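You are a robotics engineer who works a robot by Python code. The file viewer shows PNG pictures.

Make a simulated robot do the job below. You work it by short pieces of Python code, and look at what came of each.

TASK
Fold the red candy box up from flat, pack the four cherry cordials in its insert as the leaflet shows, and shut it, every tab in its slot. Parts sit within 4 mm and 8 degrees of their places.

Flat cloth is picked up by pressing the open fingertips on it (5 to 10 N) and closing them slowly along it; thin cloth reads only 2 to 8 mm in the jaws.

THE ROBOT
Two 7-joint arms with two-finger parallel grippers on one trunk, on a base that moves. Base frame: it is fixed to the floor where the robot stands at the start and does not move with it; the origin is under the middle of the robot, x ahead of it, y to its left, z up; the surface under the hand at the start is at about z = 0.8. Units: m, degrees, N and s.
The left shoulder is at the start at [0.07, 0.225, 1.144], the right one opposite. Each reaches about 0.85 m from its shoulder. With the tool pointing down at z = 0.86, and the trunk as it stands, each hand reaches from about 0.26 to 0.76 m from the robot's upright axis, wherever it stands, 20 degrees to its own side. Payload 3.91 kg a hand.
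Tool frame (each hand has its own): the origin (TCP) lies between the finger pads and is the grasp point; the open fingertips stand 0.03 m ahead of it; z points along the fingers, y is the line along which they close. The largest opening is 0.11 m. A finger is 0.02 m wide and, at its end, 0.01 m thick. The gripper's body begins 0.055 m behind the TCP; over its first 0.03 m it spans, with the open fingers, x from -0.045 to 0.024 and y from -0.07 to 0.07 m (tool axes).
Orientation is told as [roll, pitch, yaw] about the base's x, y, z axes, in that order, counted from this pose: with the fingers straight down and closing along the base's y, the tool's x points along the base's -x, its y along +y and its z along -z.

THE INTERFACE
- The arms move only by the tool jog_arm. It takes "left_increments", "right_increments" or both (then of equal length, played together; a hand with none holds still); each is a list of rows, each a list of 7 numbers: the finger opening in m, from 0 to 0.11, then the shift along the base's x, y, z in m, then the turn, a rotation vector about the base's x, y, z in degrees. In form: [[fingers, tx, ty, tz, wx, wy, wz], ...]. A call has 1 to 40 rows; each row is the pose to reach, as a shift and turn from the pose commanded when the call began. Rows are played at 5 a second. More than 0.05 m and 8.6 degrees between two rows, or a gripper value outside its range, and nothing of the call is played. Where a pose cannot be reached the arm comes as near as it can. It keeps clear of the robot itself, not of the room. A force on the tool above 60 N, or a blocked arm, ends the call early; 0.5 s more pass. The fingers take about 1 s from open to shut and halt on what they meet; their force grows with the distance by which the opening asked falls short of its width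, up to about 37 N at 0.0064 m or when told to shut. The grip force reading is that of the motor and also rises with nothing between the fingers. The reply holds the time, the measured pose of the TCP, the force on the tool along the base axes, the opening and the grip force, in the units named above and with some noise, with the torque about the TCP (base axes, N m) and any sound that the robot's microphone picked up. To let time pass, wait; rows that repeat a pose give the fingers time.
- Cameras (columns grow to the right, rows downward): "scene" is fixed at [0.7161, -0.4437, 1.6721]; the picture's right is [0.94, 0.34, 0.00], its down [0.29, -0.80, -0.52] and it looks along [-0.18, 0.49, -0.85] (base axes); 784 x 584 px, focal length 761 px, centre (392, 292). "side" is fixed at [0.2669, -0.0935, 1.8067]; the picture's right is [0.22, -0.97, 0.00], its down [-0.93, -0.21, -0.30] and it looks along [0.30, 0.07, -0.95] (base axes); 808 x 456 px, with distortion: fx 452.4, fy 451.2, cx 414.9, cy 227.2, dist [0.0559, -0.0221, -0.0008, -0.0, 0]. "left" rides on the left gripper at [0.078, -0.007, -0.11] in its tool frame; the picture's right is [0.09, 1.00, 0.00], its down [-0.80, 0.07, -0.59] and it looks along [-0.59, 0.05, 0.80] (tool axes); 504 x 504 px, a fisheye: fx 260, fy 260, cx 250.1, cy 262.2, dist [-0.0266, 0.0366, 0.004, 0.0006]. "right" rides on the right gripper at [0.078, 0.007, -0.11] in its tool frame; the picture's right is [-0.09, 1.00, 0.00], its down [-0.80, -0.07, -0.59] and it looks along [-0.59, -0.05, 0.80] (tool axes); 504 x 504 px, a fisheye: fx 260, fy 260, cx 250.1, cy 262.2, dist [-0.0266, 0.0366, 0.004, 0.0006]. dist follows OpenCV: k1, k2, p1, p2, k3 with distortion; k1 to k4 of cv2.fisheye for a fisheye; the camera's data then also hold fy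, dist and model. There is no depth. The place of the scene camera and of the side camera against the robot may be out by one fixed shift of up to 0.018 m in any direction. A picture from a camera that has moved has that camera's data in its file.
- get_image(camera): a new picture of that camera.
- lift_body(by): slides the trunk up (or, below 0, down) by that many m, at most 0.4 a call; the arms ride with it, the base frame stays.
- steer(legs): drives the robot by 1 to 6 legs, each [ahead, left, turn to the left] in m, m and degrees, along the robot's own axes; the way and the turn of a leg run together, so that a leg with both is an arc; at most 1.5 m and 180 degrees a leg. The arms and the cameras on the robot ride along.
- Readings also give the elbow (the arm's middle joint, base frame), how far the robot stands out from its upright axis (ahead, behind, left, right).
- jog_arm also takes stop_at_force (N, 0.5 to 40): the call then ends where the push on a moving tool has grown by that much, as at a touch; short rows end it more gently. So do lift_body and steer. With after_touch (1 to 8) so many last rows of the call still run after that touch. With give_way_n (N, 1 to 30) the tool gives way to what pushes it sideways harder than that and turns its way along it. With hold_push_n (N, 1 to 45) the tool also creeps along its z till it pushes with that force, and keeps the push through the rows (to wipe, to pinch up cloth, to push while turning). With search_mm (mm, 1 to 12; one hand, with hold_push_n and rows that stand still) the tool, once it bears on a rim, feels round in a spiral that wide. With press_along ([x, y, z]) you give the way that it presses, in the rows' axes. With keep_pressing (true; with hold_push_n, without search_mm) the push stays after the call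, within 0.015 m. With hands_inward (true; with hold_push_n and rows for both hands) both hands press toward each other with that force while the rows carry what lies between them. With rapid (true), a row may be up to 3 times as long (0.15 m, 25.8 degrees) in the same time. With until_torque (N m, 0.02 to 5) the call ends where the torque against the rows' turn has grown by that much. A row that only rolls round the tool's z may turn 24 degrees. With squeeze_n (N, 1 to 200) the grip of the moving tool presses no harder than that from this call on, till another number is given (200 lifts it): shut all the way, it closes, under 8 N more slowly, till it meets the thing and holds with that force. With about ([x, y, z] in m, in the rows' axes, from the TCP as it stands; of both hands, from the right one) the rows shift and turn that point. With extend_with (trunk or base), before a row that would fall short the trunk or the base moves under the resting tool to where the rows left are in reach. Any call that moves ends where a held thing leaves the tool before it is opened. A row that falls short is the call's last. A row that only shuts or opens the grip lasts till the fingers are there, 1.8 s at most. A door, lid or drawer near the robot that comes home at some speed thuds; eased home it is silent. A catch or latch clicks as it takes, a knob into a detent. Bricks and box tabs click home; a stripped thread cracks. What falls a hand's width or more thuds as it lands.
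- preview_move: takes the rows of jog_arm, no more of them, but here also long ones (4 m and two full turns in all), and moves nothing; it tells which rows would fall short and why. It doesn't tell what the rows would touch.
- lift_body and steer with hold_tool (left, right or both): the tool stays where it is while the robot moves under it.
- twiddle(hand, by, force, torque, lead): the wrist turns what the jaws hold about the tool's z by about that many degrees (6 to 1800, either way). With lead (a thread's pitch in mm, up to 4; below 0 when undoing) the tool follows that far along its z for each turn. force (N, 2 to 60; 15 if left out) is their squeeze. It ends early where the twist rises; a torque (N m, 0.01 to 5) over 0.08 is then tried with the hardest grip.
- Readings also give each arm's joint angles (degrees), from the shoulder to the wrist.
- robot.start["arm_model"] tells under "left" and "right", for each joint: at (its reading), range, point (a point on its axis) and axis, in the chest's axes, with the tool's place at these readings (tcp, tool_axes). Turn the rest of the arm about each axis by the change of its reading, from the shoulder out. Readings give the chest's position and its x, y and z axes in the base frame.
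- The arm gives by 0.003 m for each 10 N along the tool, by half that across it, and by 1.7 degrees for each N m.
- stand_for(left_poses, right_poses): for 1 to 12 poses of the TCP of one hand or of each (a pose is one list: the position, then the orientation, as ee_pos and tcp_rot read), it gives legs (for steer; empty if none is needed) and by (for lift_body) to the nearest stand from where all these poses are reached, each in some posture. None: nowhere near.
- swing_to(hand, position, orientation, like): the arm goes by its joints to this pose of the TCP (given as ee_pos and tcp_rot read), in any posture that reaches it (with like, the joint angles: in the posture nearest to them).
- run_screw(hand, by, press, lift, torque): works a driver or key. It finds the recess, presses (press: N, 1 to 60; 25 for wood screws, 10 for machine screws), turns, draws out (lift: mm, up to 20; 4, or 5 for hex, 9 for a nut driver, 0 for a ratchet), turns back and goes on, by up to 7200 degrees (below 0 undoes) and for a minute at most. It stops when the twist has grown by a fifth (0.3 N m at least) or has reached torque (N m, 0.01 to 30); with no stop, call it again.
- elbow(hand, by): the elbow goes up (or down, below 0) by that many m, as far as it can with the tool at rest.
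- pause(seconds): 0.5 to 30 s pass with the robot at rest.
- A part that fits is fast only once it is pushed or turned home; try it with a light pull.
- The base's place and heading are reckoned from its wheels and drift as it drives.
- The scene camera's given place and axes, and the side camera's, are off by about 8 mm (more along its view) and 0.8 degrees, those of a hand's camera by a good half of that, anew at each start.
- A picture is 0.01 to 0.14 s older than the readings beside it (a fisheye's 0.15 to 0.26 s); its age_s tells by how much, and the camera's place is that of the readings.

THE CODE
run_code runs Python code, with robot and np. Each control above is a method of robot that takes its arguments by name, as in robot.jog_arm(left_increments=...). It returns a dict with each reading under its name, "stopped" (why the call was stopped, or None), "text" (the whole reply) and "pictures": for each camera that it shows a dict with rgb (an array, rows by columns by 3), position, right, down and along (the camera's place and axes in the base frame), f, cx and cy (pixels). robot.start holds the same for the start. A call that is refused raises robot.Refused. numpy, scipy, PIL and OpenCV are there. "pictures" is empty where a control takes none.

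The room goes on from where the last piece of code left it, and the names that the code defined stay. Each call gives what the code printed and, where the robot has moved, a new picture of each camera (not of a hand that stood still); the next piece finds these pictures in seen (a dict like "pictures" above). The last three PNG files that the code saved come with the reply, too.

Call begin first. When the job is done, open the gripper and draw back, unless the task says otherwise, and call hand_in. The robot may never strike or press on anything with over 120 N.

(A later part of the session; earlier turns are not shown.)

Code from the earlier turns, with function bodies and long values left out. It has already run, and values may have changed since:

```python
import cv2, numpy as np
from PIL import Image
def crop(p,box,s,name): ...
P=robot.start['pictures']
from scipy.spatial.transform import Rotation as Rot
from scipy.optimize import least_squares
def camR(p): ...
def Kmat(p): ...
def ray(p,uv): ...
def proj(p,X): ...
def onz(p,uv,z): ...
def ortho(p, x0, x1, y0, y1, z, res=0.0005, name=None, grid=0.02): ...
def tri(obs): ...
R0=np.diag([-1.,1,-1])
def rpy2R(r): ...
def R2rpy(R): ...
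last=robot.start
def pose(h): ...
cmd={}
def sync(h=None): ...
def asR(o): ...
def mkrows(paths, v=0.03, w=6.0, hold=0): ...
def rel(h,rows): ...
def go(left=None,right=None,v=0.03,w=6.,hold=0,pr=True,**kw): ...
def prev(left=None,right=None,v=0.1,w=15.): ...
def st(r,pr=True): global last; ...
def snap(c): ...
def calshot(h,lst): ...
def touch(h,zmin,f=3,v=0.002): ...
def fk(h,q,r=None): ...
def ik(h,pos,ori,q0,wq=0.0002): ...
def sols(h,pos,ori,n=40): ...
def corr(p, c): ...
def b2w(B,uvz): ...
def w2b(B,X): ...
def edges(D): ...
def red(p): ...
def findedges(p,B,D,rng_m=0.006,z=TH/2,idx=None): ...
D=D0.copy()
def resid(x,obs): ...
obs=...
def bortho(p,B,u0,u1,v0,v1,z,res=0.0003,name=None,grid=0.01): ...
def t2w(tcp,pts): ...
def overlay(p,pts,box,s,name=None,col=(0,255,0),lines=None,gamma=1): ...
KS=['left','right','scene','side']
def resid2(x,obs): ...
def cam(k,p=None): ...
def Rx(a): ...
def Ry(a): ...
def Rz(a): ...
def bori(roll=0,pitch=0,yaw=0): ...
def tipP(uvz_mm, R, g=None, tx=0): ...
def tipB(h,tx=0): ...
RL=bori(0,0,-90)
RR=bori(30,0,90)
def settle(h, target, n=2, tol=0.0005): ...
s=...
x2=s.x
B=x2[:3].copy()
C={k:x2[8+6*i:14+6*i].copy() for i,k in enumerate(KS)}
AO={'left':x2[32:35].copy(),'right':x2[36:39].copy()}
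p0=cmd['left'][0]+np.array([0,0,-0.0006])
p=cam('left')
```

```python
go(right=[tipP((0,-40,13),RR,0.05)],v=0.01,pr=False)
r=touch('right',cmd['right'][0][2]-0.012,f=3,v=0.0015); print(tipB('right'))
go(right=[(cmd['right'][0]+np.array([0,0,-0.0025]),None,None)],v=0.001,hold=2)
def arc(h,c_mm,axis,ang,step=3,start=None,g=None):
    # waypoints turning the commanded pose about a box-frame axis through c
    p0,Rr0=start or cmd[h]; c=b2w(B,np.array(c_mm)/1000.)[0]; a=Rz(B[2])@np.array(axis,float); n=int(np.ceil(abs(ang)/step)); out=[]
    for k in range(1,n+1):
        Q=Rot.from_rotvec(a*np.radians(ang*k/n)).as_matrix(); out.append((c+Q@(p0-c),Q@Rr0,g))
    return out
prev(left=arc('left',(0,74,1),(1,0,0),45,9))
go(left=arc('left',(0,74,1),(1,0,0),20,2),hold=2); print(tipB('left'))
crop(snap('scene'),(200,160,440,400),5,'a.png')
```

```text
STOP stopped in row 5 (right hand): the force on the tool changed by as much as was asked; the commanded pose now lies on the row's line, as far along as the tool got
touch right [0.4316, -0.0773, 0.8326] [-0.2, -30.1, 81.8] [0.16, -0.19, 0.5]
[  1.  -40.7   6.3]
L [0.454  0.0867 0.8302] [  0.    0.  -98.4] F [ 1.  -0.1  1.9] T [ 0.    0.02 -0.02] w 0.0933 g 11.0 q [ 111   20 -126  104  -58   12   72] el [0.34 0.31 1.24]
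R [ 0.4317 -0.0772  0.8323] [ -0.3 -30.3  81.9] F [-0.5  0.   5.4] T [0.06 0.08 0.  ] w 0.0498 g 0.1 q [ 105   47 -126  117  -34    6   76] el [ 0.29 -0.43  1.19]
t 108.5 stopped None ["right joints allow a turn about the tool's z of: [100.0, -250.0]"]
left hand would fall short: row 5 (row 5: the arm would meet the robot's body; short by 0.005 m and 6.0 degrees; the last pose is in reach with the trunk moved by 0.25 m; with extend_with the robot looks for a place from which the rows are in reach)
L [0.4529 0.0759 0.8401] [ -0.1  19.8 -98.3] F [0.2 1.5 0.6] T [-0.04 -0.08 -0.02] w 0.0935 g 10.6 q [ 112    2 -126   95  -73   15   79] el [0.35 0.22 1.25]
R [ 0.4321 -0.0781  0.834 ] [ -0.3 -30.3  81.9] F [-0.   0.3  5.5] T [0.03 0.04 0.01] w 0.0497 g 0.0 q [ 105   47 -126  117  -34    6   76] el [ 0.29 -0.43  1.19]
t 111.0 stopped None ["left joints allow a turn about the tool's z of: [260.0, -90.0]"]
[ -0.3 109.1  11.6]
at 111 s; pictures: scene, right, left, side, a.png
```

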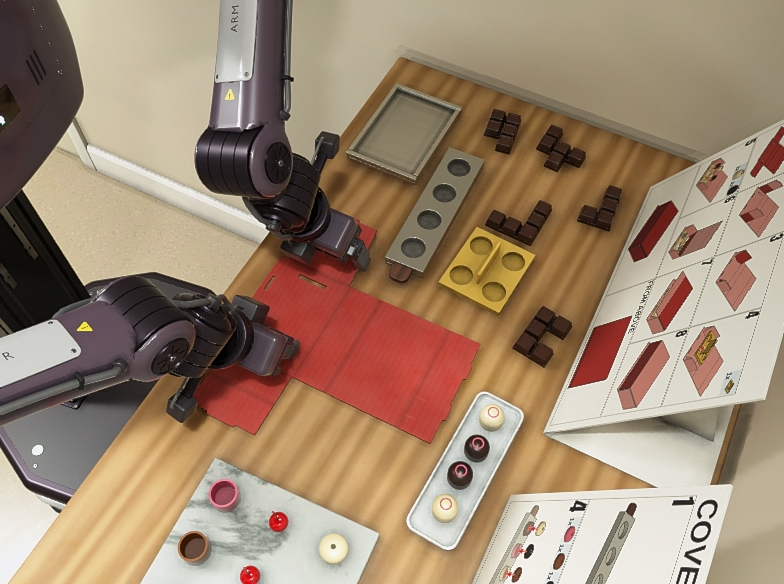

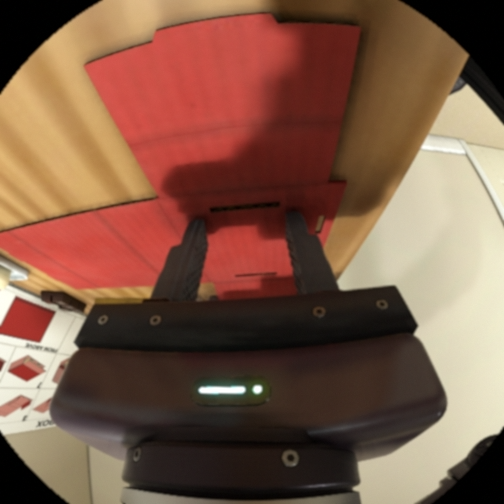

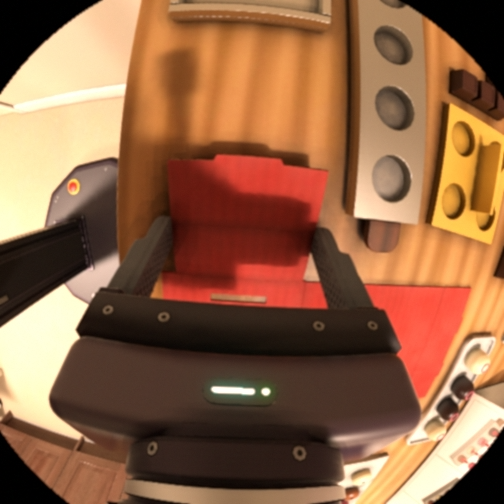

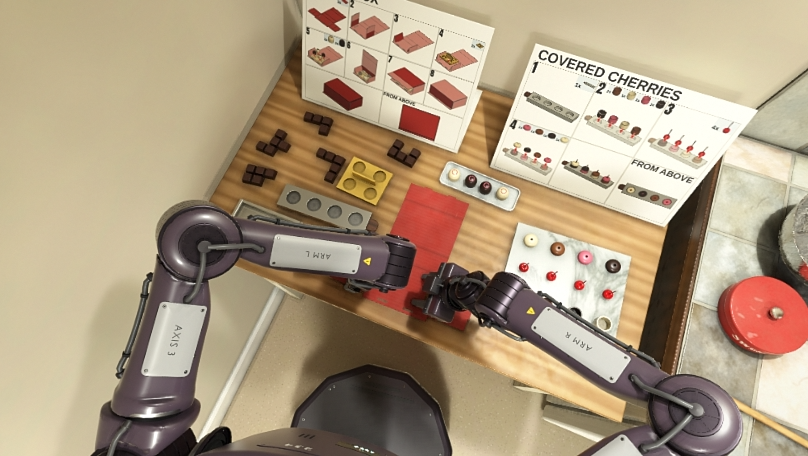

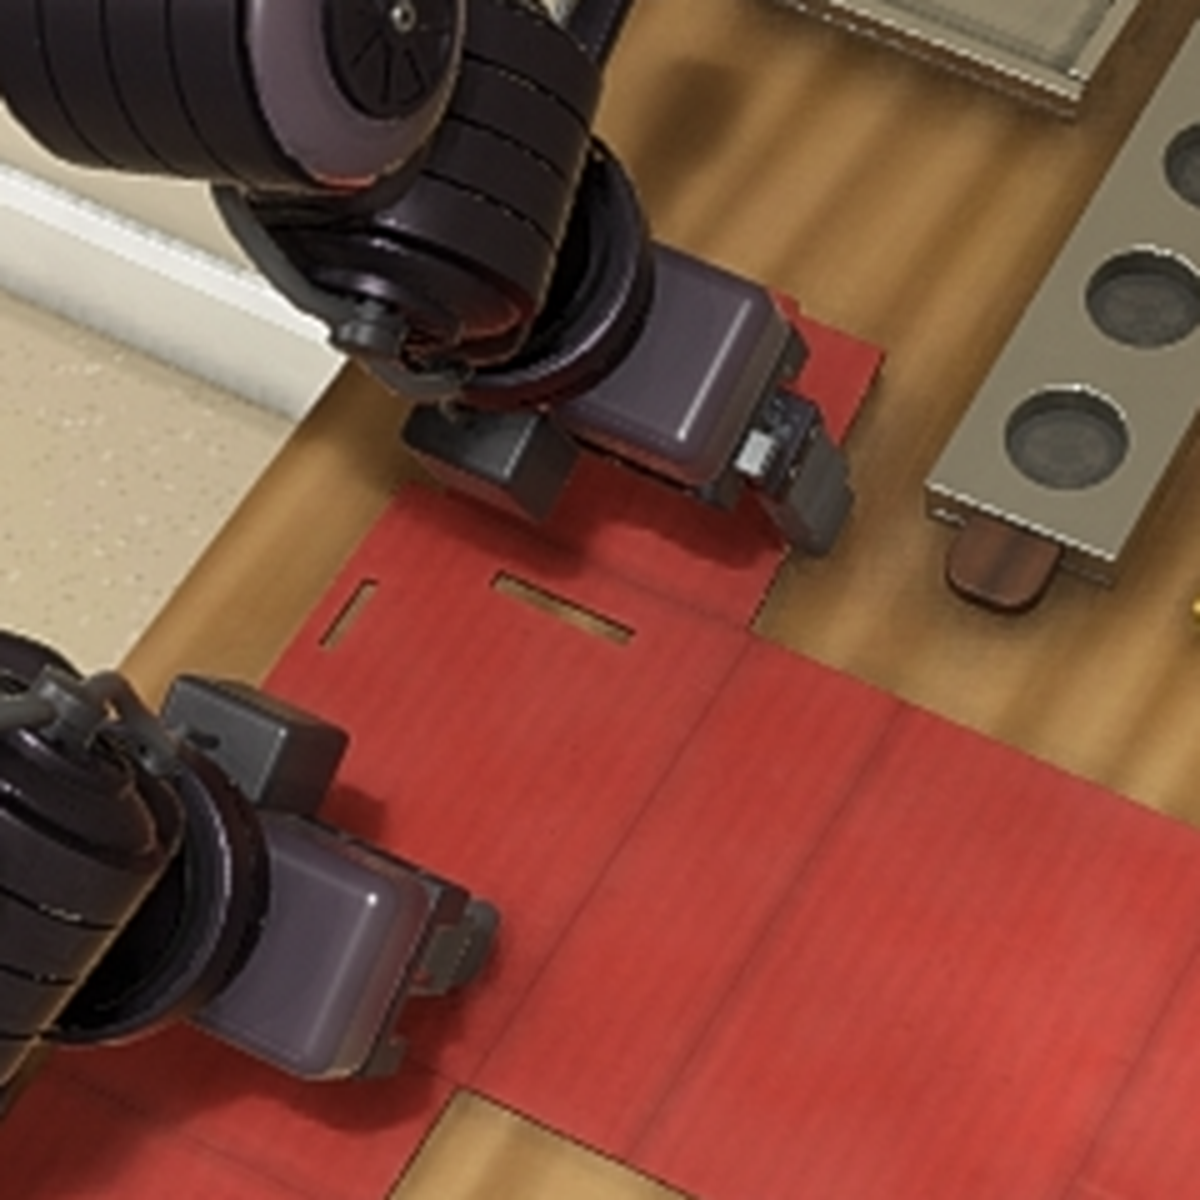

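```python
go(left=arc('left',(0,74,1),(1,0,0),16,2),hold=2); print(tipB('left'))
pa=cam('left')
go(left=[(None,None,0.104)],hold=5)
pb=cam('left')
def sidegeo(s,a1,a2):
    # s=+1 left; a1 wall angle, a2 crease angle (deg); returns polylines in box frame (m)
    A=np.array([0.074,0.001]); d1=np.array([np.cos(np.radians(a1)),np.sin(np.radians(a1))]); d2=np.array([np.cos(np.radians(a1+a2)),np.sin(np.radians(a1+a2))])
    Bp=A+0.042*d1; E=Bp+0.0427*d2; T=Bp+0.0457*d2; w=0.0467
    f=lambda u,q:(u,s*q[0],q[1])
    return [[f(-w,A),f(-w,Bp),f(-w,E),f(-0.02,E),f(-0.018,T),f(0.018,T),f(0.02,E),f(w,E),f(w,Bp),f(w,A),f(-w,A)],[f(-w,Bp),f(w,Bp)]]
def basegeo():
    z=0.002; L=[[(-0.058,-0.074,z),(-0.058,0.074,z),(0.0495,0.074,z),(0.0495,-0.074,z),(-0.058,-0.074,z)]]
    for s in(1,-1):
        L.append([(-0.0205,s*0.0545,z),(0.0205,s*0.0545,z),(0.0205,s*0.0595,z),(-0.0205,s*0.0595,z),(-0.0205,s*0.0545,z)])
        L.append([(-0.047,s*0.018,z),(-0.047,s*0.042,z),(-0.0517,s*0.042,z),(-0.0517,s*0.018,z),(-0.047,s*0.018,z)])
    return L
W=lambda LL:[b2w(B,l) for l in LL]
Image.fromarray(np.vstack([overlay(p,None,(120,120,380,300),4,lines=W(sidegeo(1,36,0)+basegeo())) for p in(pa,pb)])).save('a.png')
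```

```text
L [0.45   0.0633 0.8461] [  0.1  36.  -98.1] F [ 0.8  1.2 -0.4] T [-0.01 -0.02  0.07] w 0.0935 g 10.5 q [ 113  -17 -134   85  -80   24   80] el [0.34 0.12 1.24]
R [ 0.4314 -0.0783  0.8339] [ -0.3 -30.3  81.8] F [-0.3 -0.9  6.7] T [0.   0.07 0.01] w 0.0497 g 0.1 q [ 106   47 -125  117  -35    6   76] el [ 0.28 -0.43  1.19]
t 113.2 stopped None ["left joints allow a turn about the tool's z of: [20.0, -90.0]"]
[ -1.3 103.6  21.5]
L [0.4504 0.0616 0.8471] [ -0.1  35.9 -98.7] F [ 0.2  0.2 -0.1] T [ 0.02  0.03 -0.02] w 0.1043 g 0.1 q [ 113  -17 -134   85  -80   24   80] el [0.34 0.12 1.24]
R [ 0.4314 -0.0784  0.8338] [ -0.3 -30.3  81.8] F [-0.3 -1.3  6.1] T [0.01 0.13 0.04] w 0.0497 g 0.0 q [ 106   47 -125  117  -35    6   76] el [ 0.28 -0.43  1.19]
t 115.0 stopped None ["left joints allow a turn about the tool's z of: [20.0, -90.0]"]
at 115 s; pictures: scene, left, side, a.png
```

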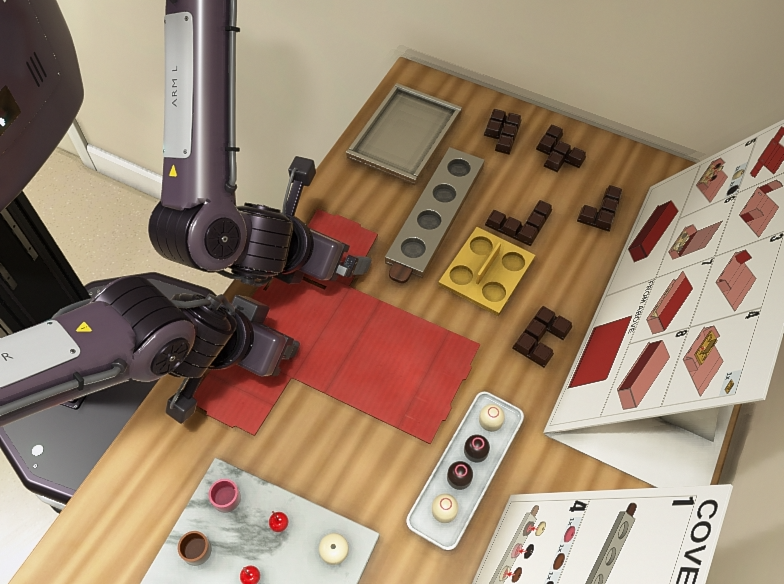

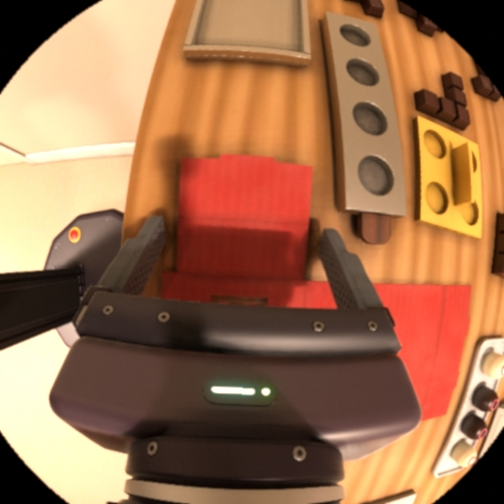

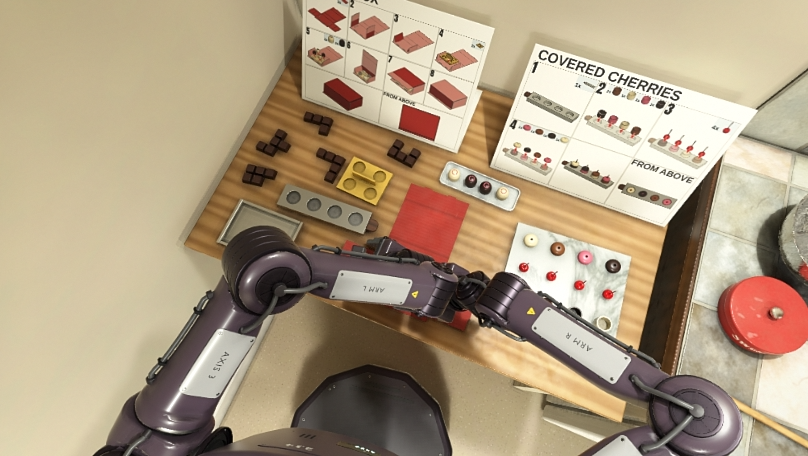

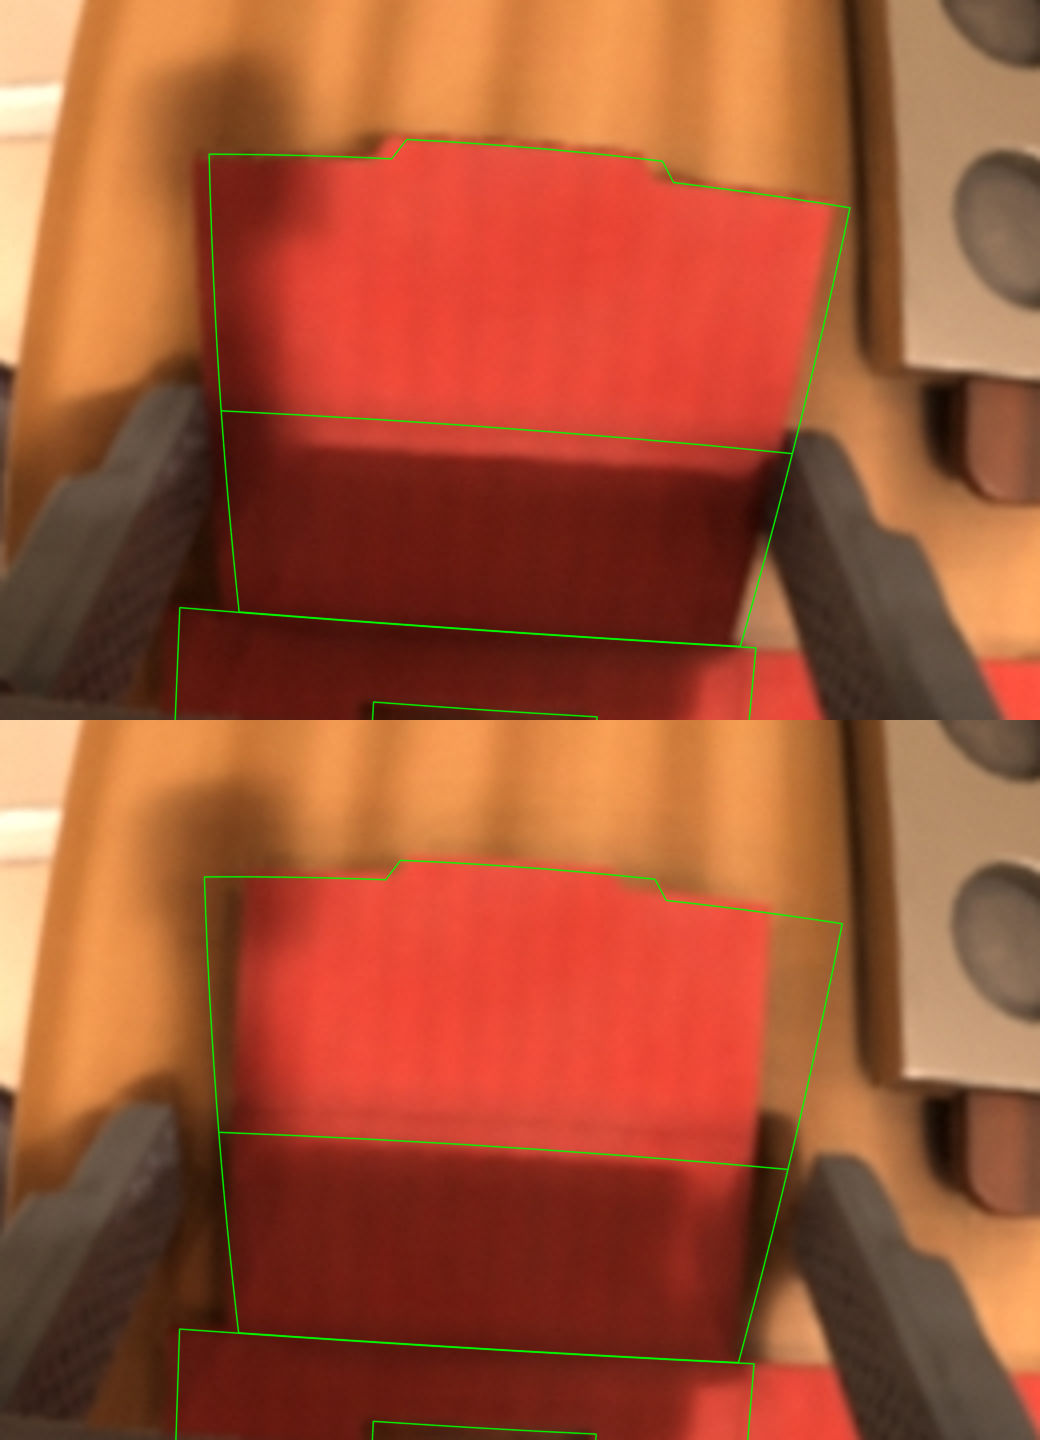

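```python
go(left=[tipP((0,112,45),bori(20,0,-90),0.106),tipP((0,150,80),bori(-10,0,-90),0.106)],v=0.015,hold=2)
ps=cam('scene'); pb=cam('left')
a=overlay(ps,None,(260,190,410,310),8,lines=W(sidegeo(1,15,0)+basegeo()))
b=overlay(pb,None,(120,150,360,300),5,lines=W(sidegeo(1,15,0)+basegeo()))
Image.fromarray(a).save('a.png'); Image.fromarray(b).save('b.png')
```

```text
L [0.4616 0.1314 0.9097] [  0.2  -9.9 -98.8] F [-0.1  0.1  0.4] T [-0.01 -0.04 -0.02] w 0.1083 g 0.1 q [ 123   36 -127  110  -57   24   64] el [0.29 0.39 1.27]
R [ 0.4322 -0.077   0.8344] [ -0.3 -30.2  81.8] F [-0.2 -1.9  5.8] T [-0.02  0.11  0.01] w 0.0497 g 0.1 q [ 105   47 -126  117  -35    6   76] el [ 0.28 -0.43  1.19]
t 117.2 stopped None ["left joints allow a turn about the tool's z of: [240.0, -110.0]"]
at 117 s; pictures: scene, left, side, a.png, b.png
```

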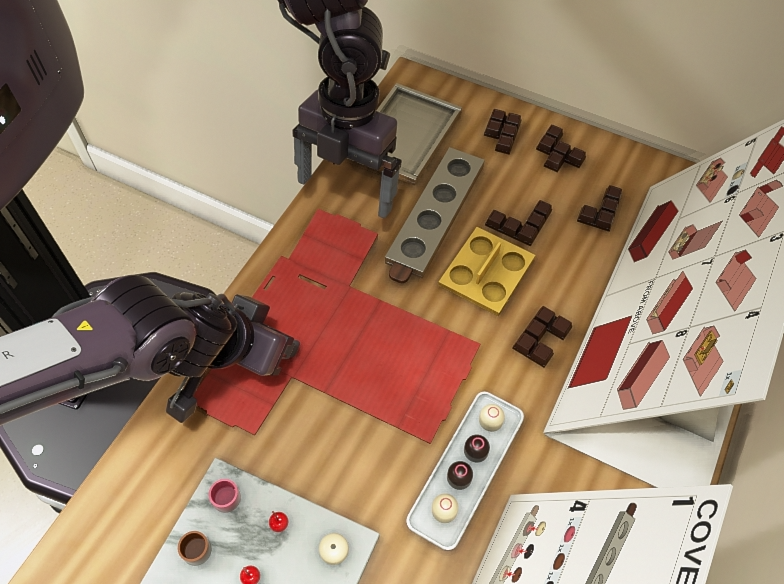

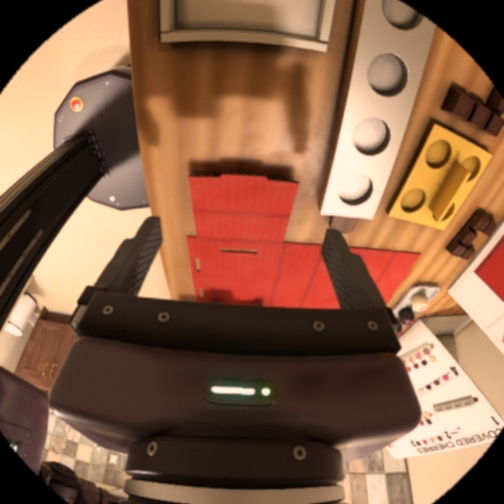

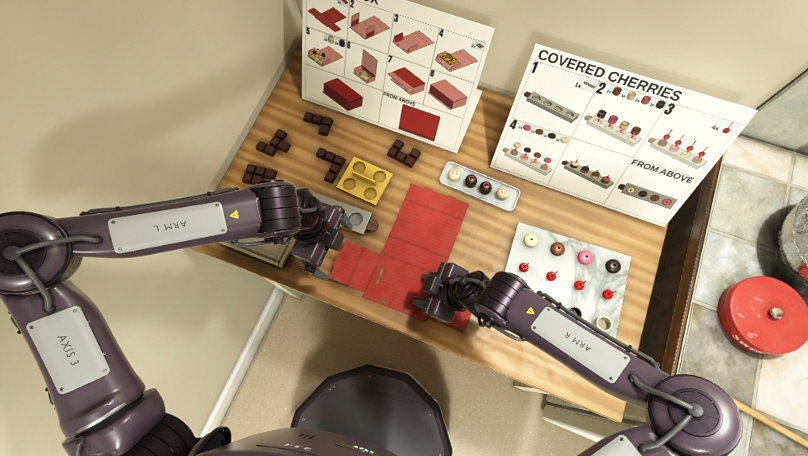

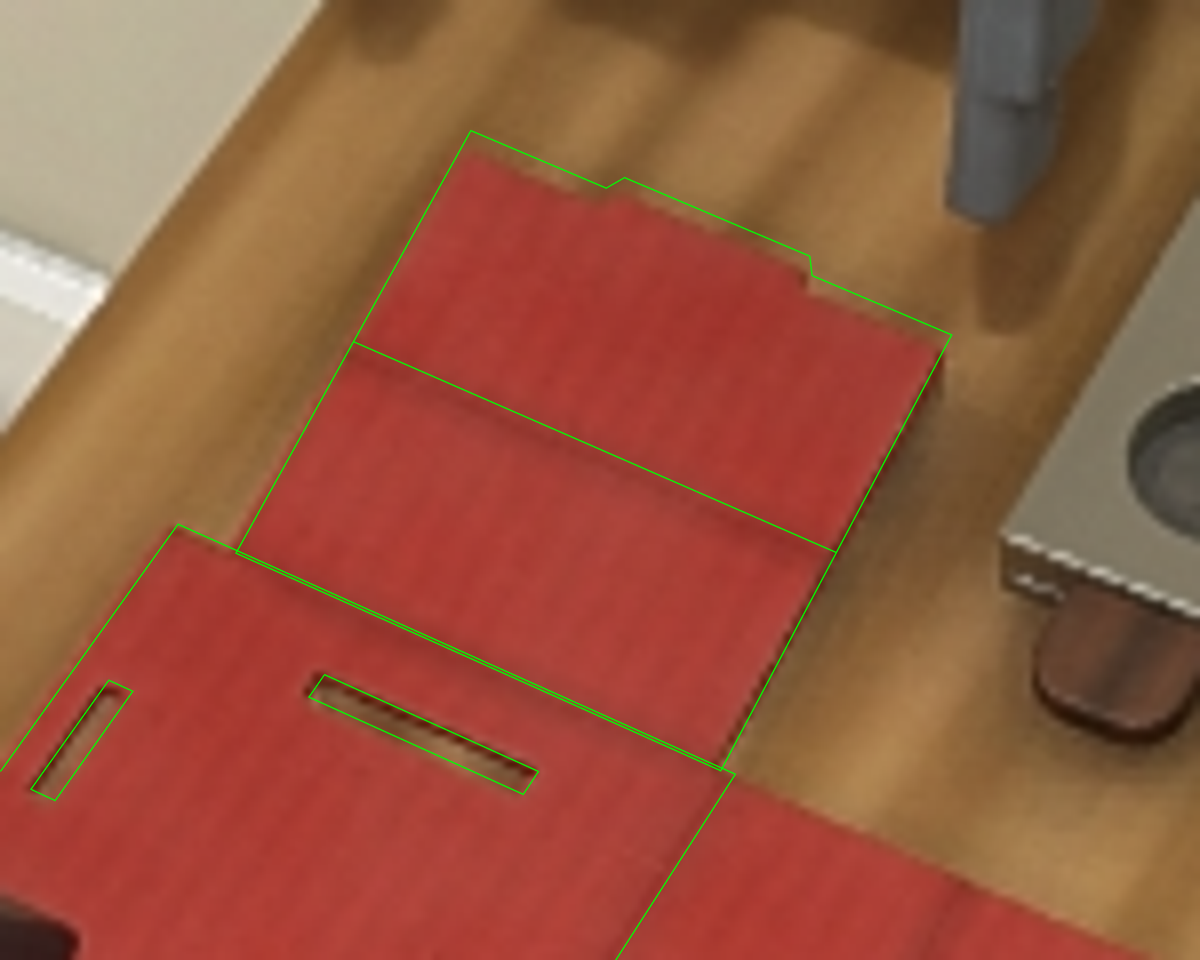

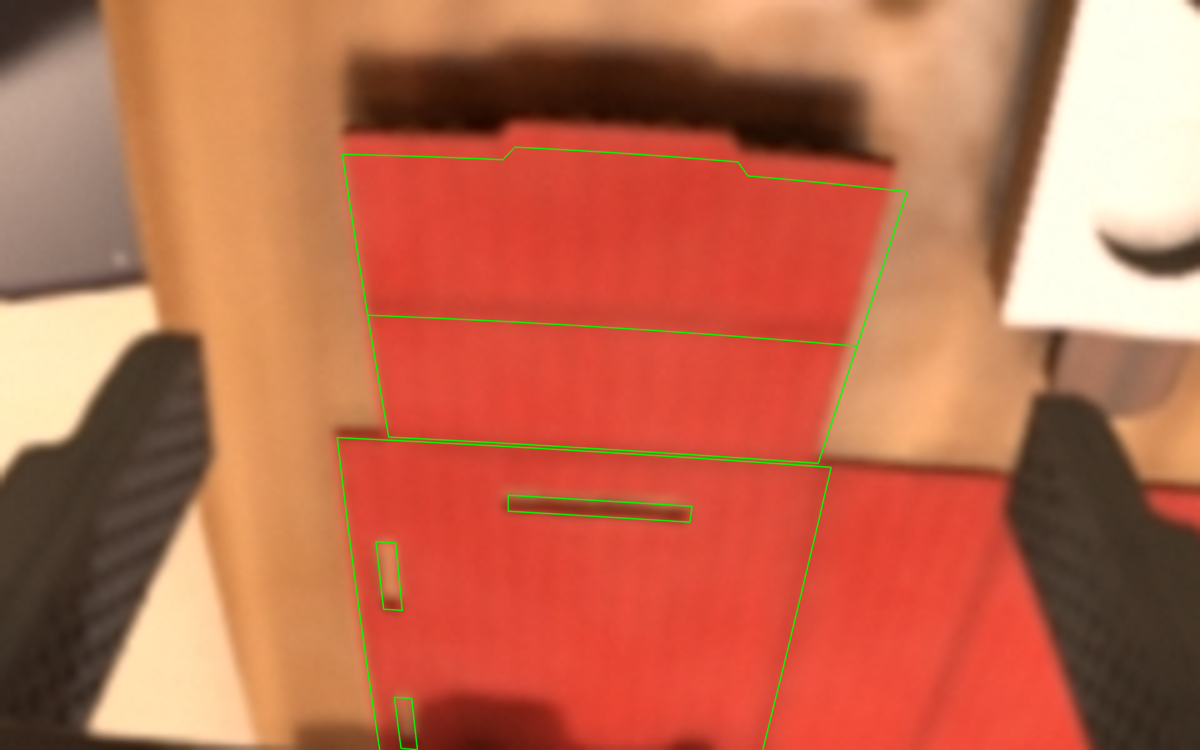

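```python
print('floor/wall',onz(cam('scene',P['scene']),[(95,167),(262,243)],0.0),onz(cam('side',P['side']),[(245,380),(287,297)],0.0))
print('table/wall',onz(cam('scene',P['scene']),[(403,58),(696,160)],0.8))
print(tipB('left'),tipB('right'))
def Qpos(a1,a2,r):
    return np.array([74+42*np.cos(np.radians(a1))+r*np.cos(np.radians(a1+a2)),1+42*np.sin(np.radians(a1))+r*np.sin(np.radians(a1+a2))])
def QP(s,q,roll,depth=5,g=None,u=0,side=0):
    # hand pose with pad point (side mm toward camera, depth mm behind the tip) at q=(|v|,z); roll>0 leans inward
    R=bori(s*roll,0,-90*s)
    return (b2w(B,np.array([u,s*q[0],q[1]])/1000.)[0]-R@np.array([side/1000.,0,0.03-depth/1000.]),R,g)
q=Qpos(11,0,33.7); print(q)
go(left=[QP(1,q+[0,25],-15,5,0.102,u=-0.5)],v=0.015,hold=3); print(tipB('left'), w2b(B,cmd['left'][0]+cmd['left'][1]@[0,0,0.03])*1000)
```

```text
floor/wall [[-0.5335  0.6327  0.    ]
 [ 0.0194  0.5475  0.    ]] [[0.0947 0.5249 0.    ]
 [0.4255 0.4722 0.    ]]
table/wall [[0.4235 0.4797 0.8   ]
 [0.9    0.4165 0.8   ]]
[  0.3 149.9  79.8] [  1.6 -40.3   8.2]
[148.3092  15.4442]
L [0.4596 0.1325 0.867 ] [  0.3 -15.  -98.3] F [ 0.1 -0.  -0.1] T [-0.02  0.    0.03] w 0.1024 g 0.0 q [ 114   40 -126  108  -53   19   60] el [0.29 0.41 1.23]
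R [ 0.4322 -0.077   0.8344] [ -0.3 -30.2  81.8] F [-0.4 -1.3  6.2] T [0.04 0.09 0.03] w 0.0497 g 0.0 q [ 106   47 -125  117  -35    6   76] el [ 0.28 -0.43  1.19]
t 118.5 stopped None ["left joints allow a turn about the tool's z of: [240.0, -120.0]"]
[ -1.7 148.1  37.7] [[ -0.5    147.0151  35.6146]]
at 119 s; pictures: scene, left, side
```

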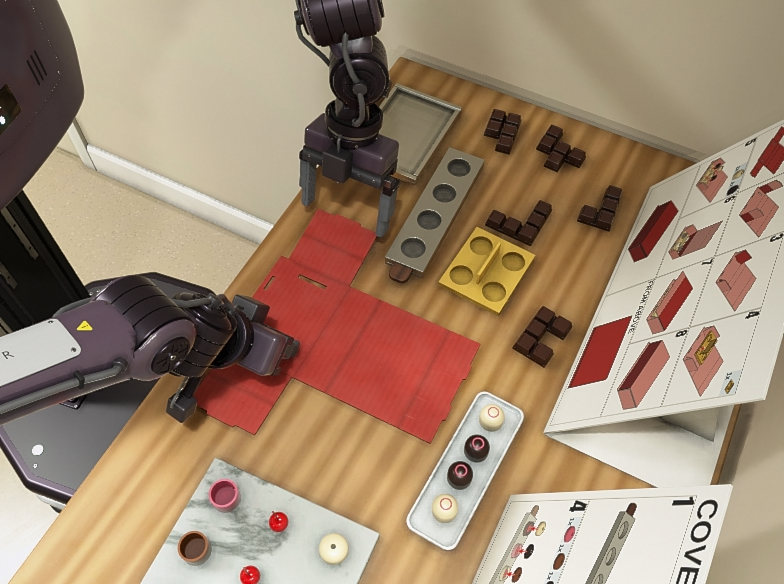

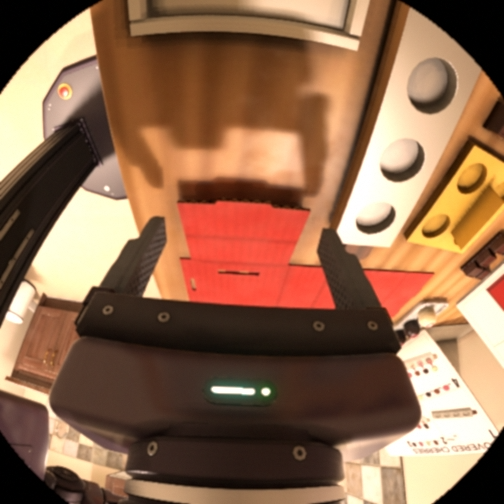

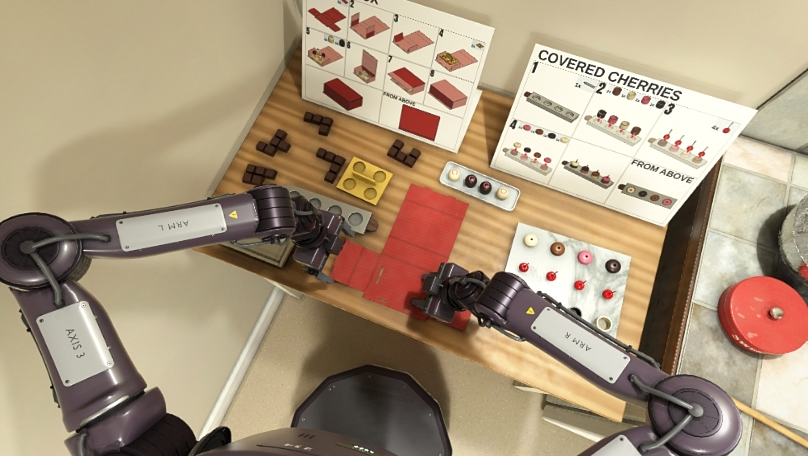

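```python
st(robot.elbow(hand='left',by=0.02))
go(left=[QP(1,q+[-0.5,-1],-15,5,0.102,u=-0.3)],v=0.005,hold=2); print(tipB('left'))
pa=cam('left')
go(left=[(None,None,0.085)],hold=7,squeeze_n=7)
pb=cam('left'); ps=cam('scene')
Image.fromarray(np.vstack([overlay(p,None,(120,170,380,300),5,lines=W(sidegeo(1,11,0)+basegeo())) for p in(pa,pb)])).save('a.png')
overlay(ps,None,(260,170,420,310),7,'b.png',lines=W(sidegeo(1,11,0)+basegeo()));
```

```text
L [0.4606 0.1338 0.8662] [  0.3 -15.  -98.3] F [-0.5  0.6  0.3] T [-0.02 -0.02  0.03] w 0.1024 g 0.0 q [ 118   38 -131  109  -48   21   62] el [0.29 0.4  1.25]
R [ 0.4322 -0.0769  0.8344] [ -0.3 -30.2  81.8] F [ 0.  -1.6  6. ] T [0.03 0.08 0.04] w 0.0497 g 0.1 q [ 105   47 -126  117  -35    6   76] el [ 0.28 -0.43  1.19]
t 119.3 stopped None []
L [0.4593 0.1305 0.8396] [  0.3 -15.  -98.3] F [-0.3  0.4  0.2] T [-0.02  0.03  0.05] w 0.1024 g 0.1 q [ 111   40 -127  107  -50   16   59] el [0.3  0.4  1.22]
R [ 0.4322 -0.0769  0.8344] [ -0.3 -30.2  81.8] F [-0.  -1.2  6.3] T [0.   0.11 0.01] w 0.0497 g 0.0 q [ 105   47 -126  117  -35    6   76] el [ 0.28 -0.43  1.19]
t 120.9 stopped None ["left joints allow a turn about the tool's z of: [240.0, -120.0]"]
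[ -1.7 146.1  10.3]
L [0.4591 0.1303 0.8394] [  0.2 -14.8 -98.3] F [0.1 0.8 0.4] T [ 0.06  0.19 -0.01] w 0.0932 g 7.9 q [ 111   39 -127  107  -50   16   59] el [0.3  0.4  1.22]
R [ 0.4323 -0.0768  0.8344] [ -0.3 -30.2  81.8] F [-0.  -1.1  6. ] T [0.02 0.06 0.02] w 0.0497 g 0.0 q [ 105   47 -126  117  -35    6   76] el [ 0.28 -0.43  1.19]
t 123.7 stopped None ["left joints allow a turn about the tool's z of: [240.0, -120.0]"]
at 124 s; pictures: scene, left, side, a.png, b.png
```

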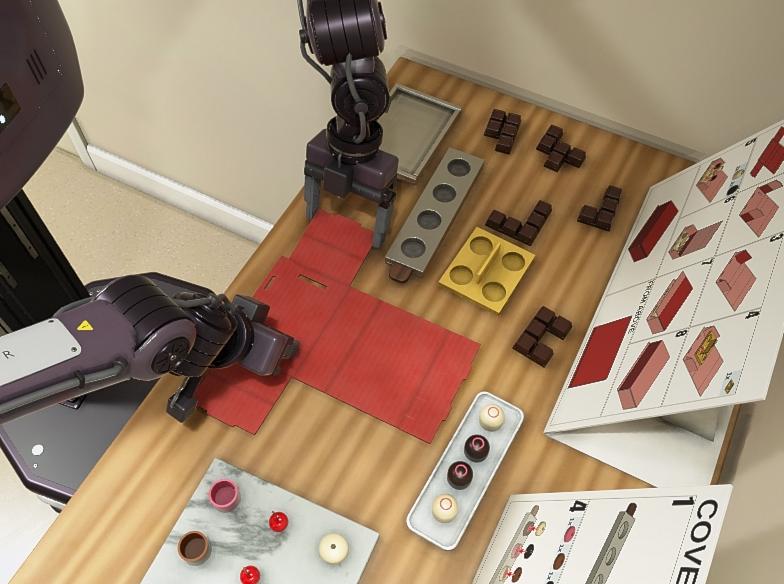

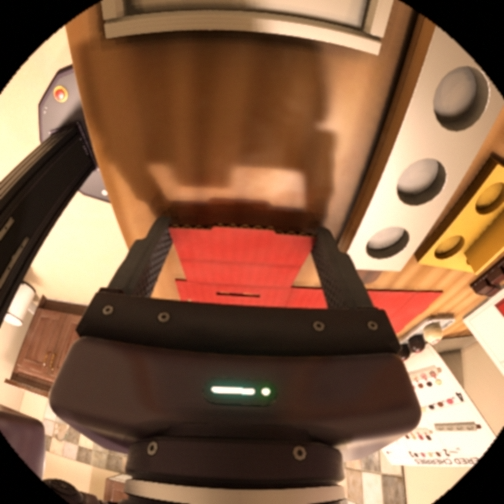

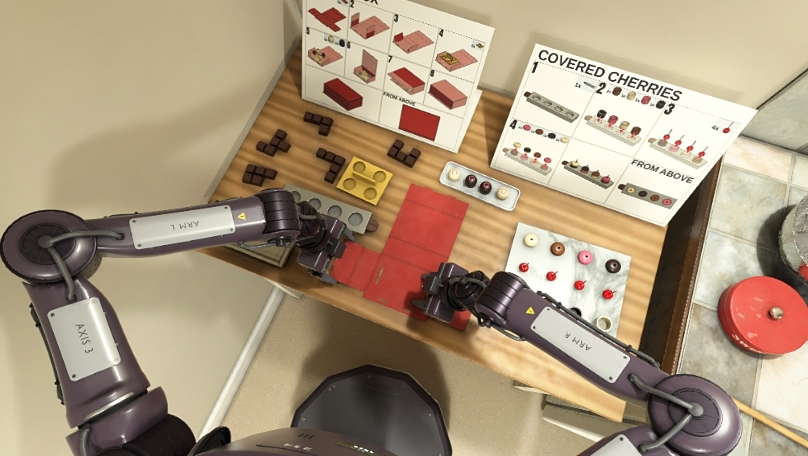

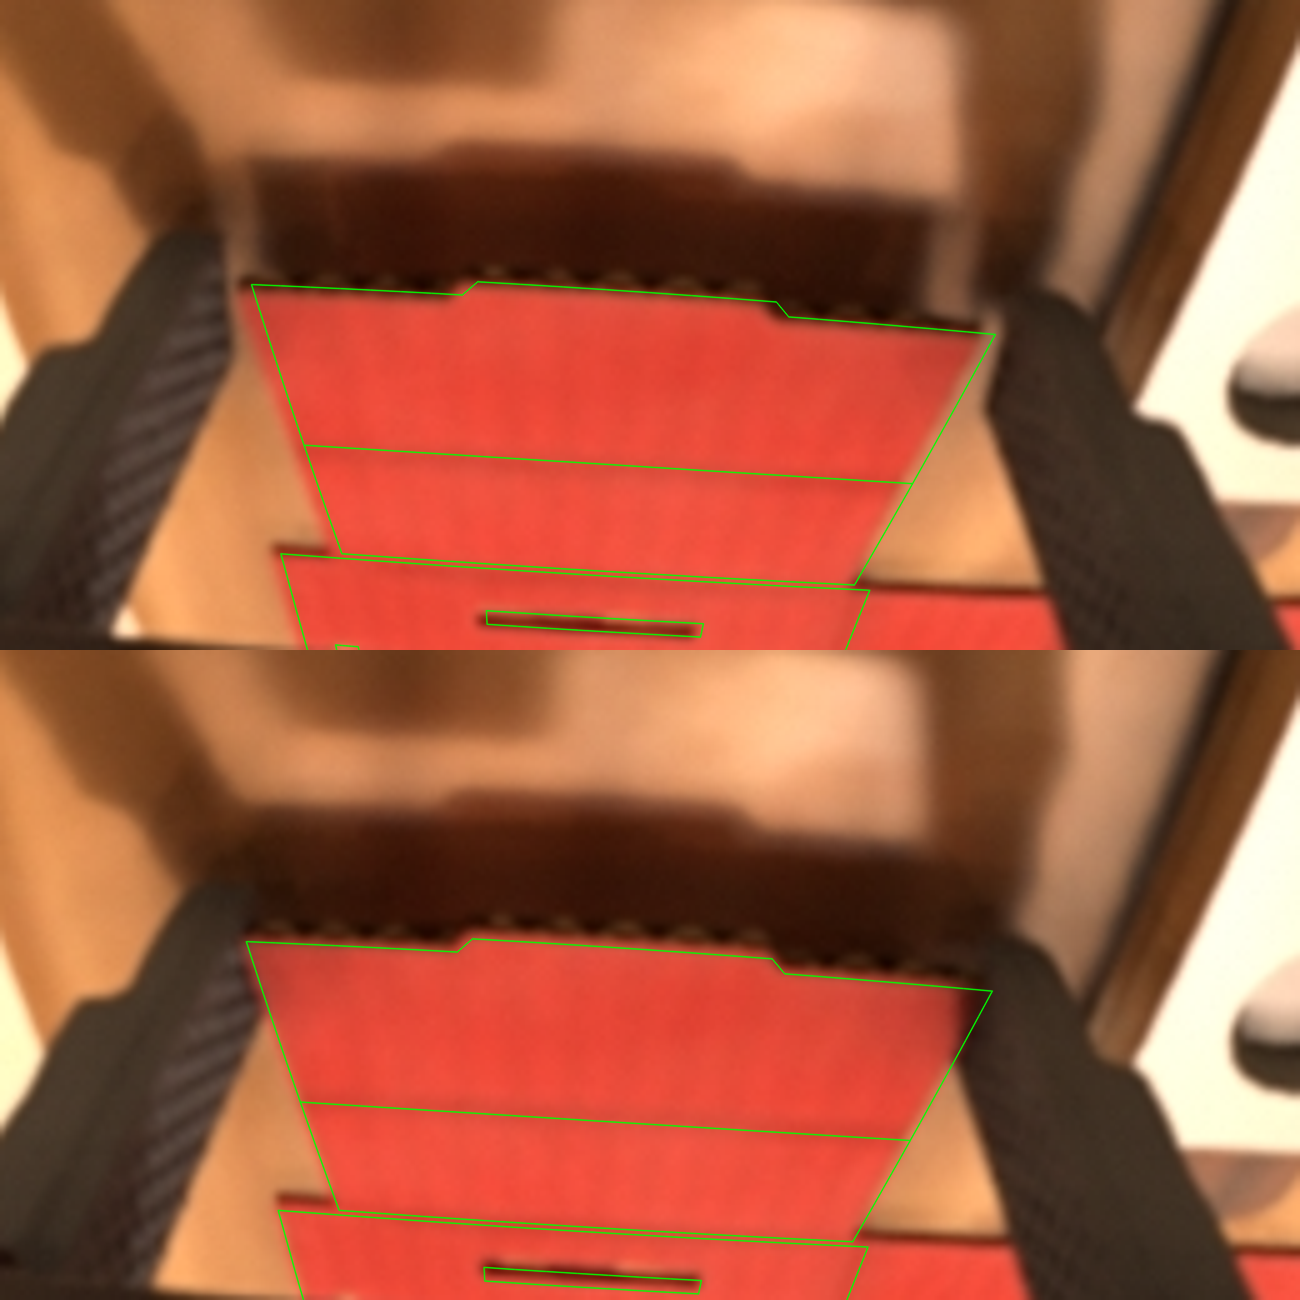

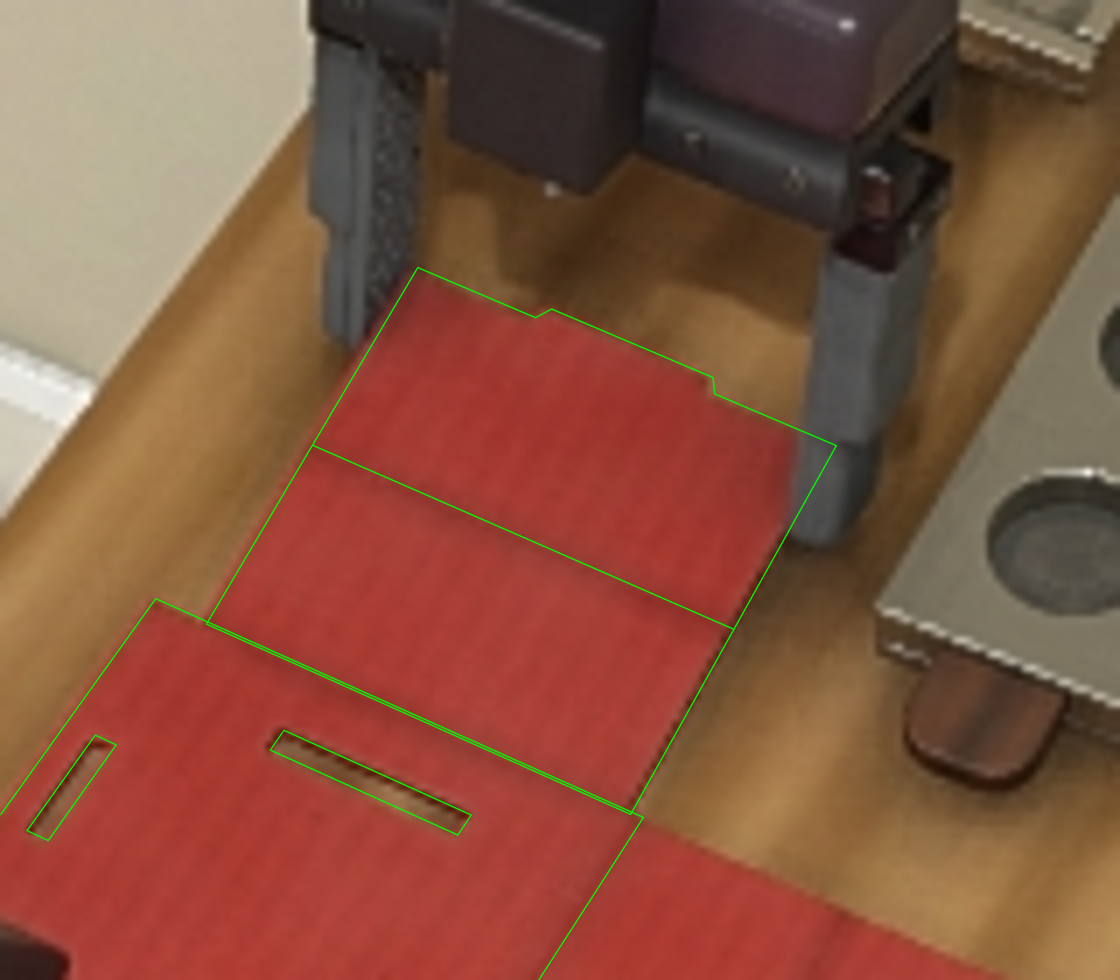

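```python
off=np.array([-0.5,-1.0]); U=-0.3
def path(s,a,b,n,r=33.7):
    out=[]
    for k in range(1,n+1):
        a1,a2,roll=np.array(a,float)+(np.array(b,float)-np.array(a,float))*k/n
        out.append(QP(s,Qpos(a1,a2,r)+off,roll,5,None,u=U))
    return out
def look(h,s,a1,a2,sb=None):
    pb=cam(h); ps=cam('scene')
    overlay(pb,None,(110,130,390,310),4.5,'a.png',lines=W(sidegeo(s,a1,a2)+basegeo()),gamma=0.8)
    overlay(ps,None,sb or ((240,170,420,330) if s>0 else (150,300,330,460)),6,'b.png',lines=W(sidegeo(s,a1,a2)+basegeo()),gamma=0.8)
    return pb,ps
go(left=path(1,(11,0,-15),(11,38,23),14),hold=2)
pb=cam('left'); overlay(pb,None,(110,130,390,310),4.5,'c.png',lines=W(sidegeo(1,11,38)+basegeo()),gamma=0.8)
go(left=path(1,(11,38,23),(45,55,15),20),hold=2)
look('left',1,45,55);
```

```text
L [0.4566 0.105  0.8594] [  0.1  23.5 -98.1] F [0.9 5.4 3.1] T [ 0.1   0.01 -0.01] w 0.0932 g 8.0 q [ 115    3 -128   98  -75   16   77] el [0.35 0.23 1.26]
R [ 0.4316 -0.0782  0.8339] [ -0.2 -30.   81.8] F [ 0.3 -2.6  6.4] T [-0.03  0.11  0.02] w 0.0497 g 0.1 q [ 105   47 -126  117  -35    6   76] el [ 0.28 -0.43  1.19]
t 127.0 stopped None ["left joints allow a turn about the tool's z of: [260.0, -90.0]"]
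L [0.4513 0.0706 0.8912] [  0.5  15.9 -98. ] F [1.6 6.3 8.3] T [ 0.27 -0.03 -0.02] w 0.0933 g 8.2 q [ 118    6 -122   99  -74   20   78] el [0.34 0.24 1.27]
R [ 0.4316 -0.0791  0.8331] [ -0.3 -29.9  81.9] F [-0.4 -3.7  6.7] T [-0.06  0.13  0.08] w 0.0497 g 0.1 q [ 106   47 -126  117  -35    6   76] el [ 0.28 -0.44  1.19]
t 131.5 stopped None ["left joints allow a turn about the tool's z of: [260.0, -90.0]"]
at 132 s; pictures: scene, left, side, c.png, a.png, b.png
```

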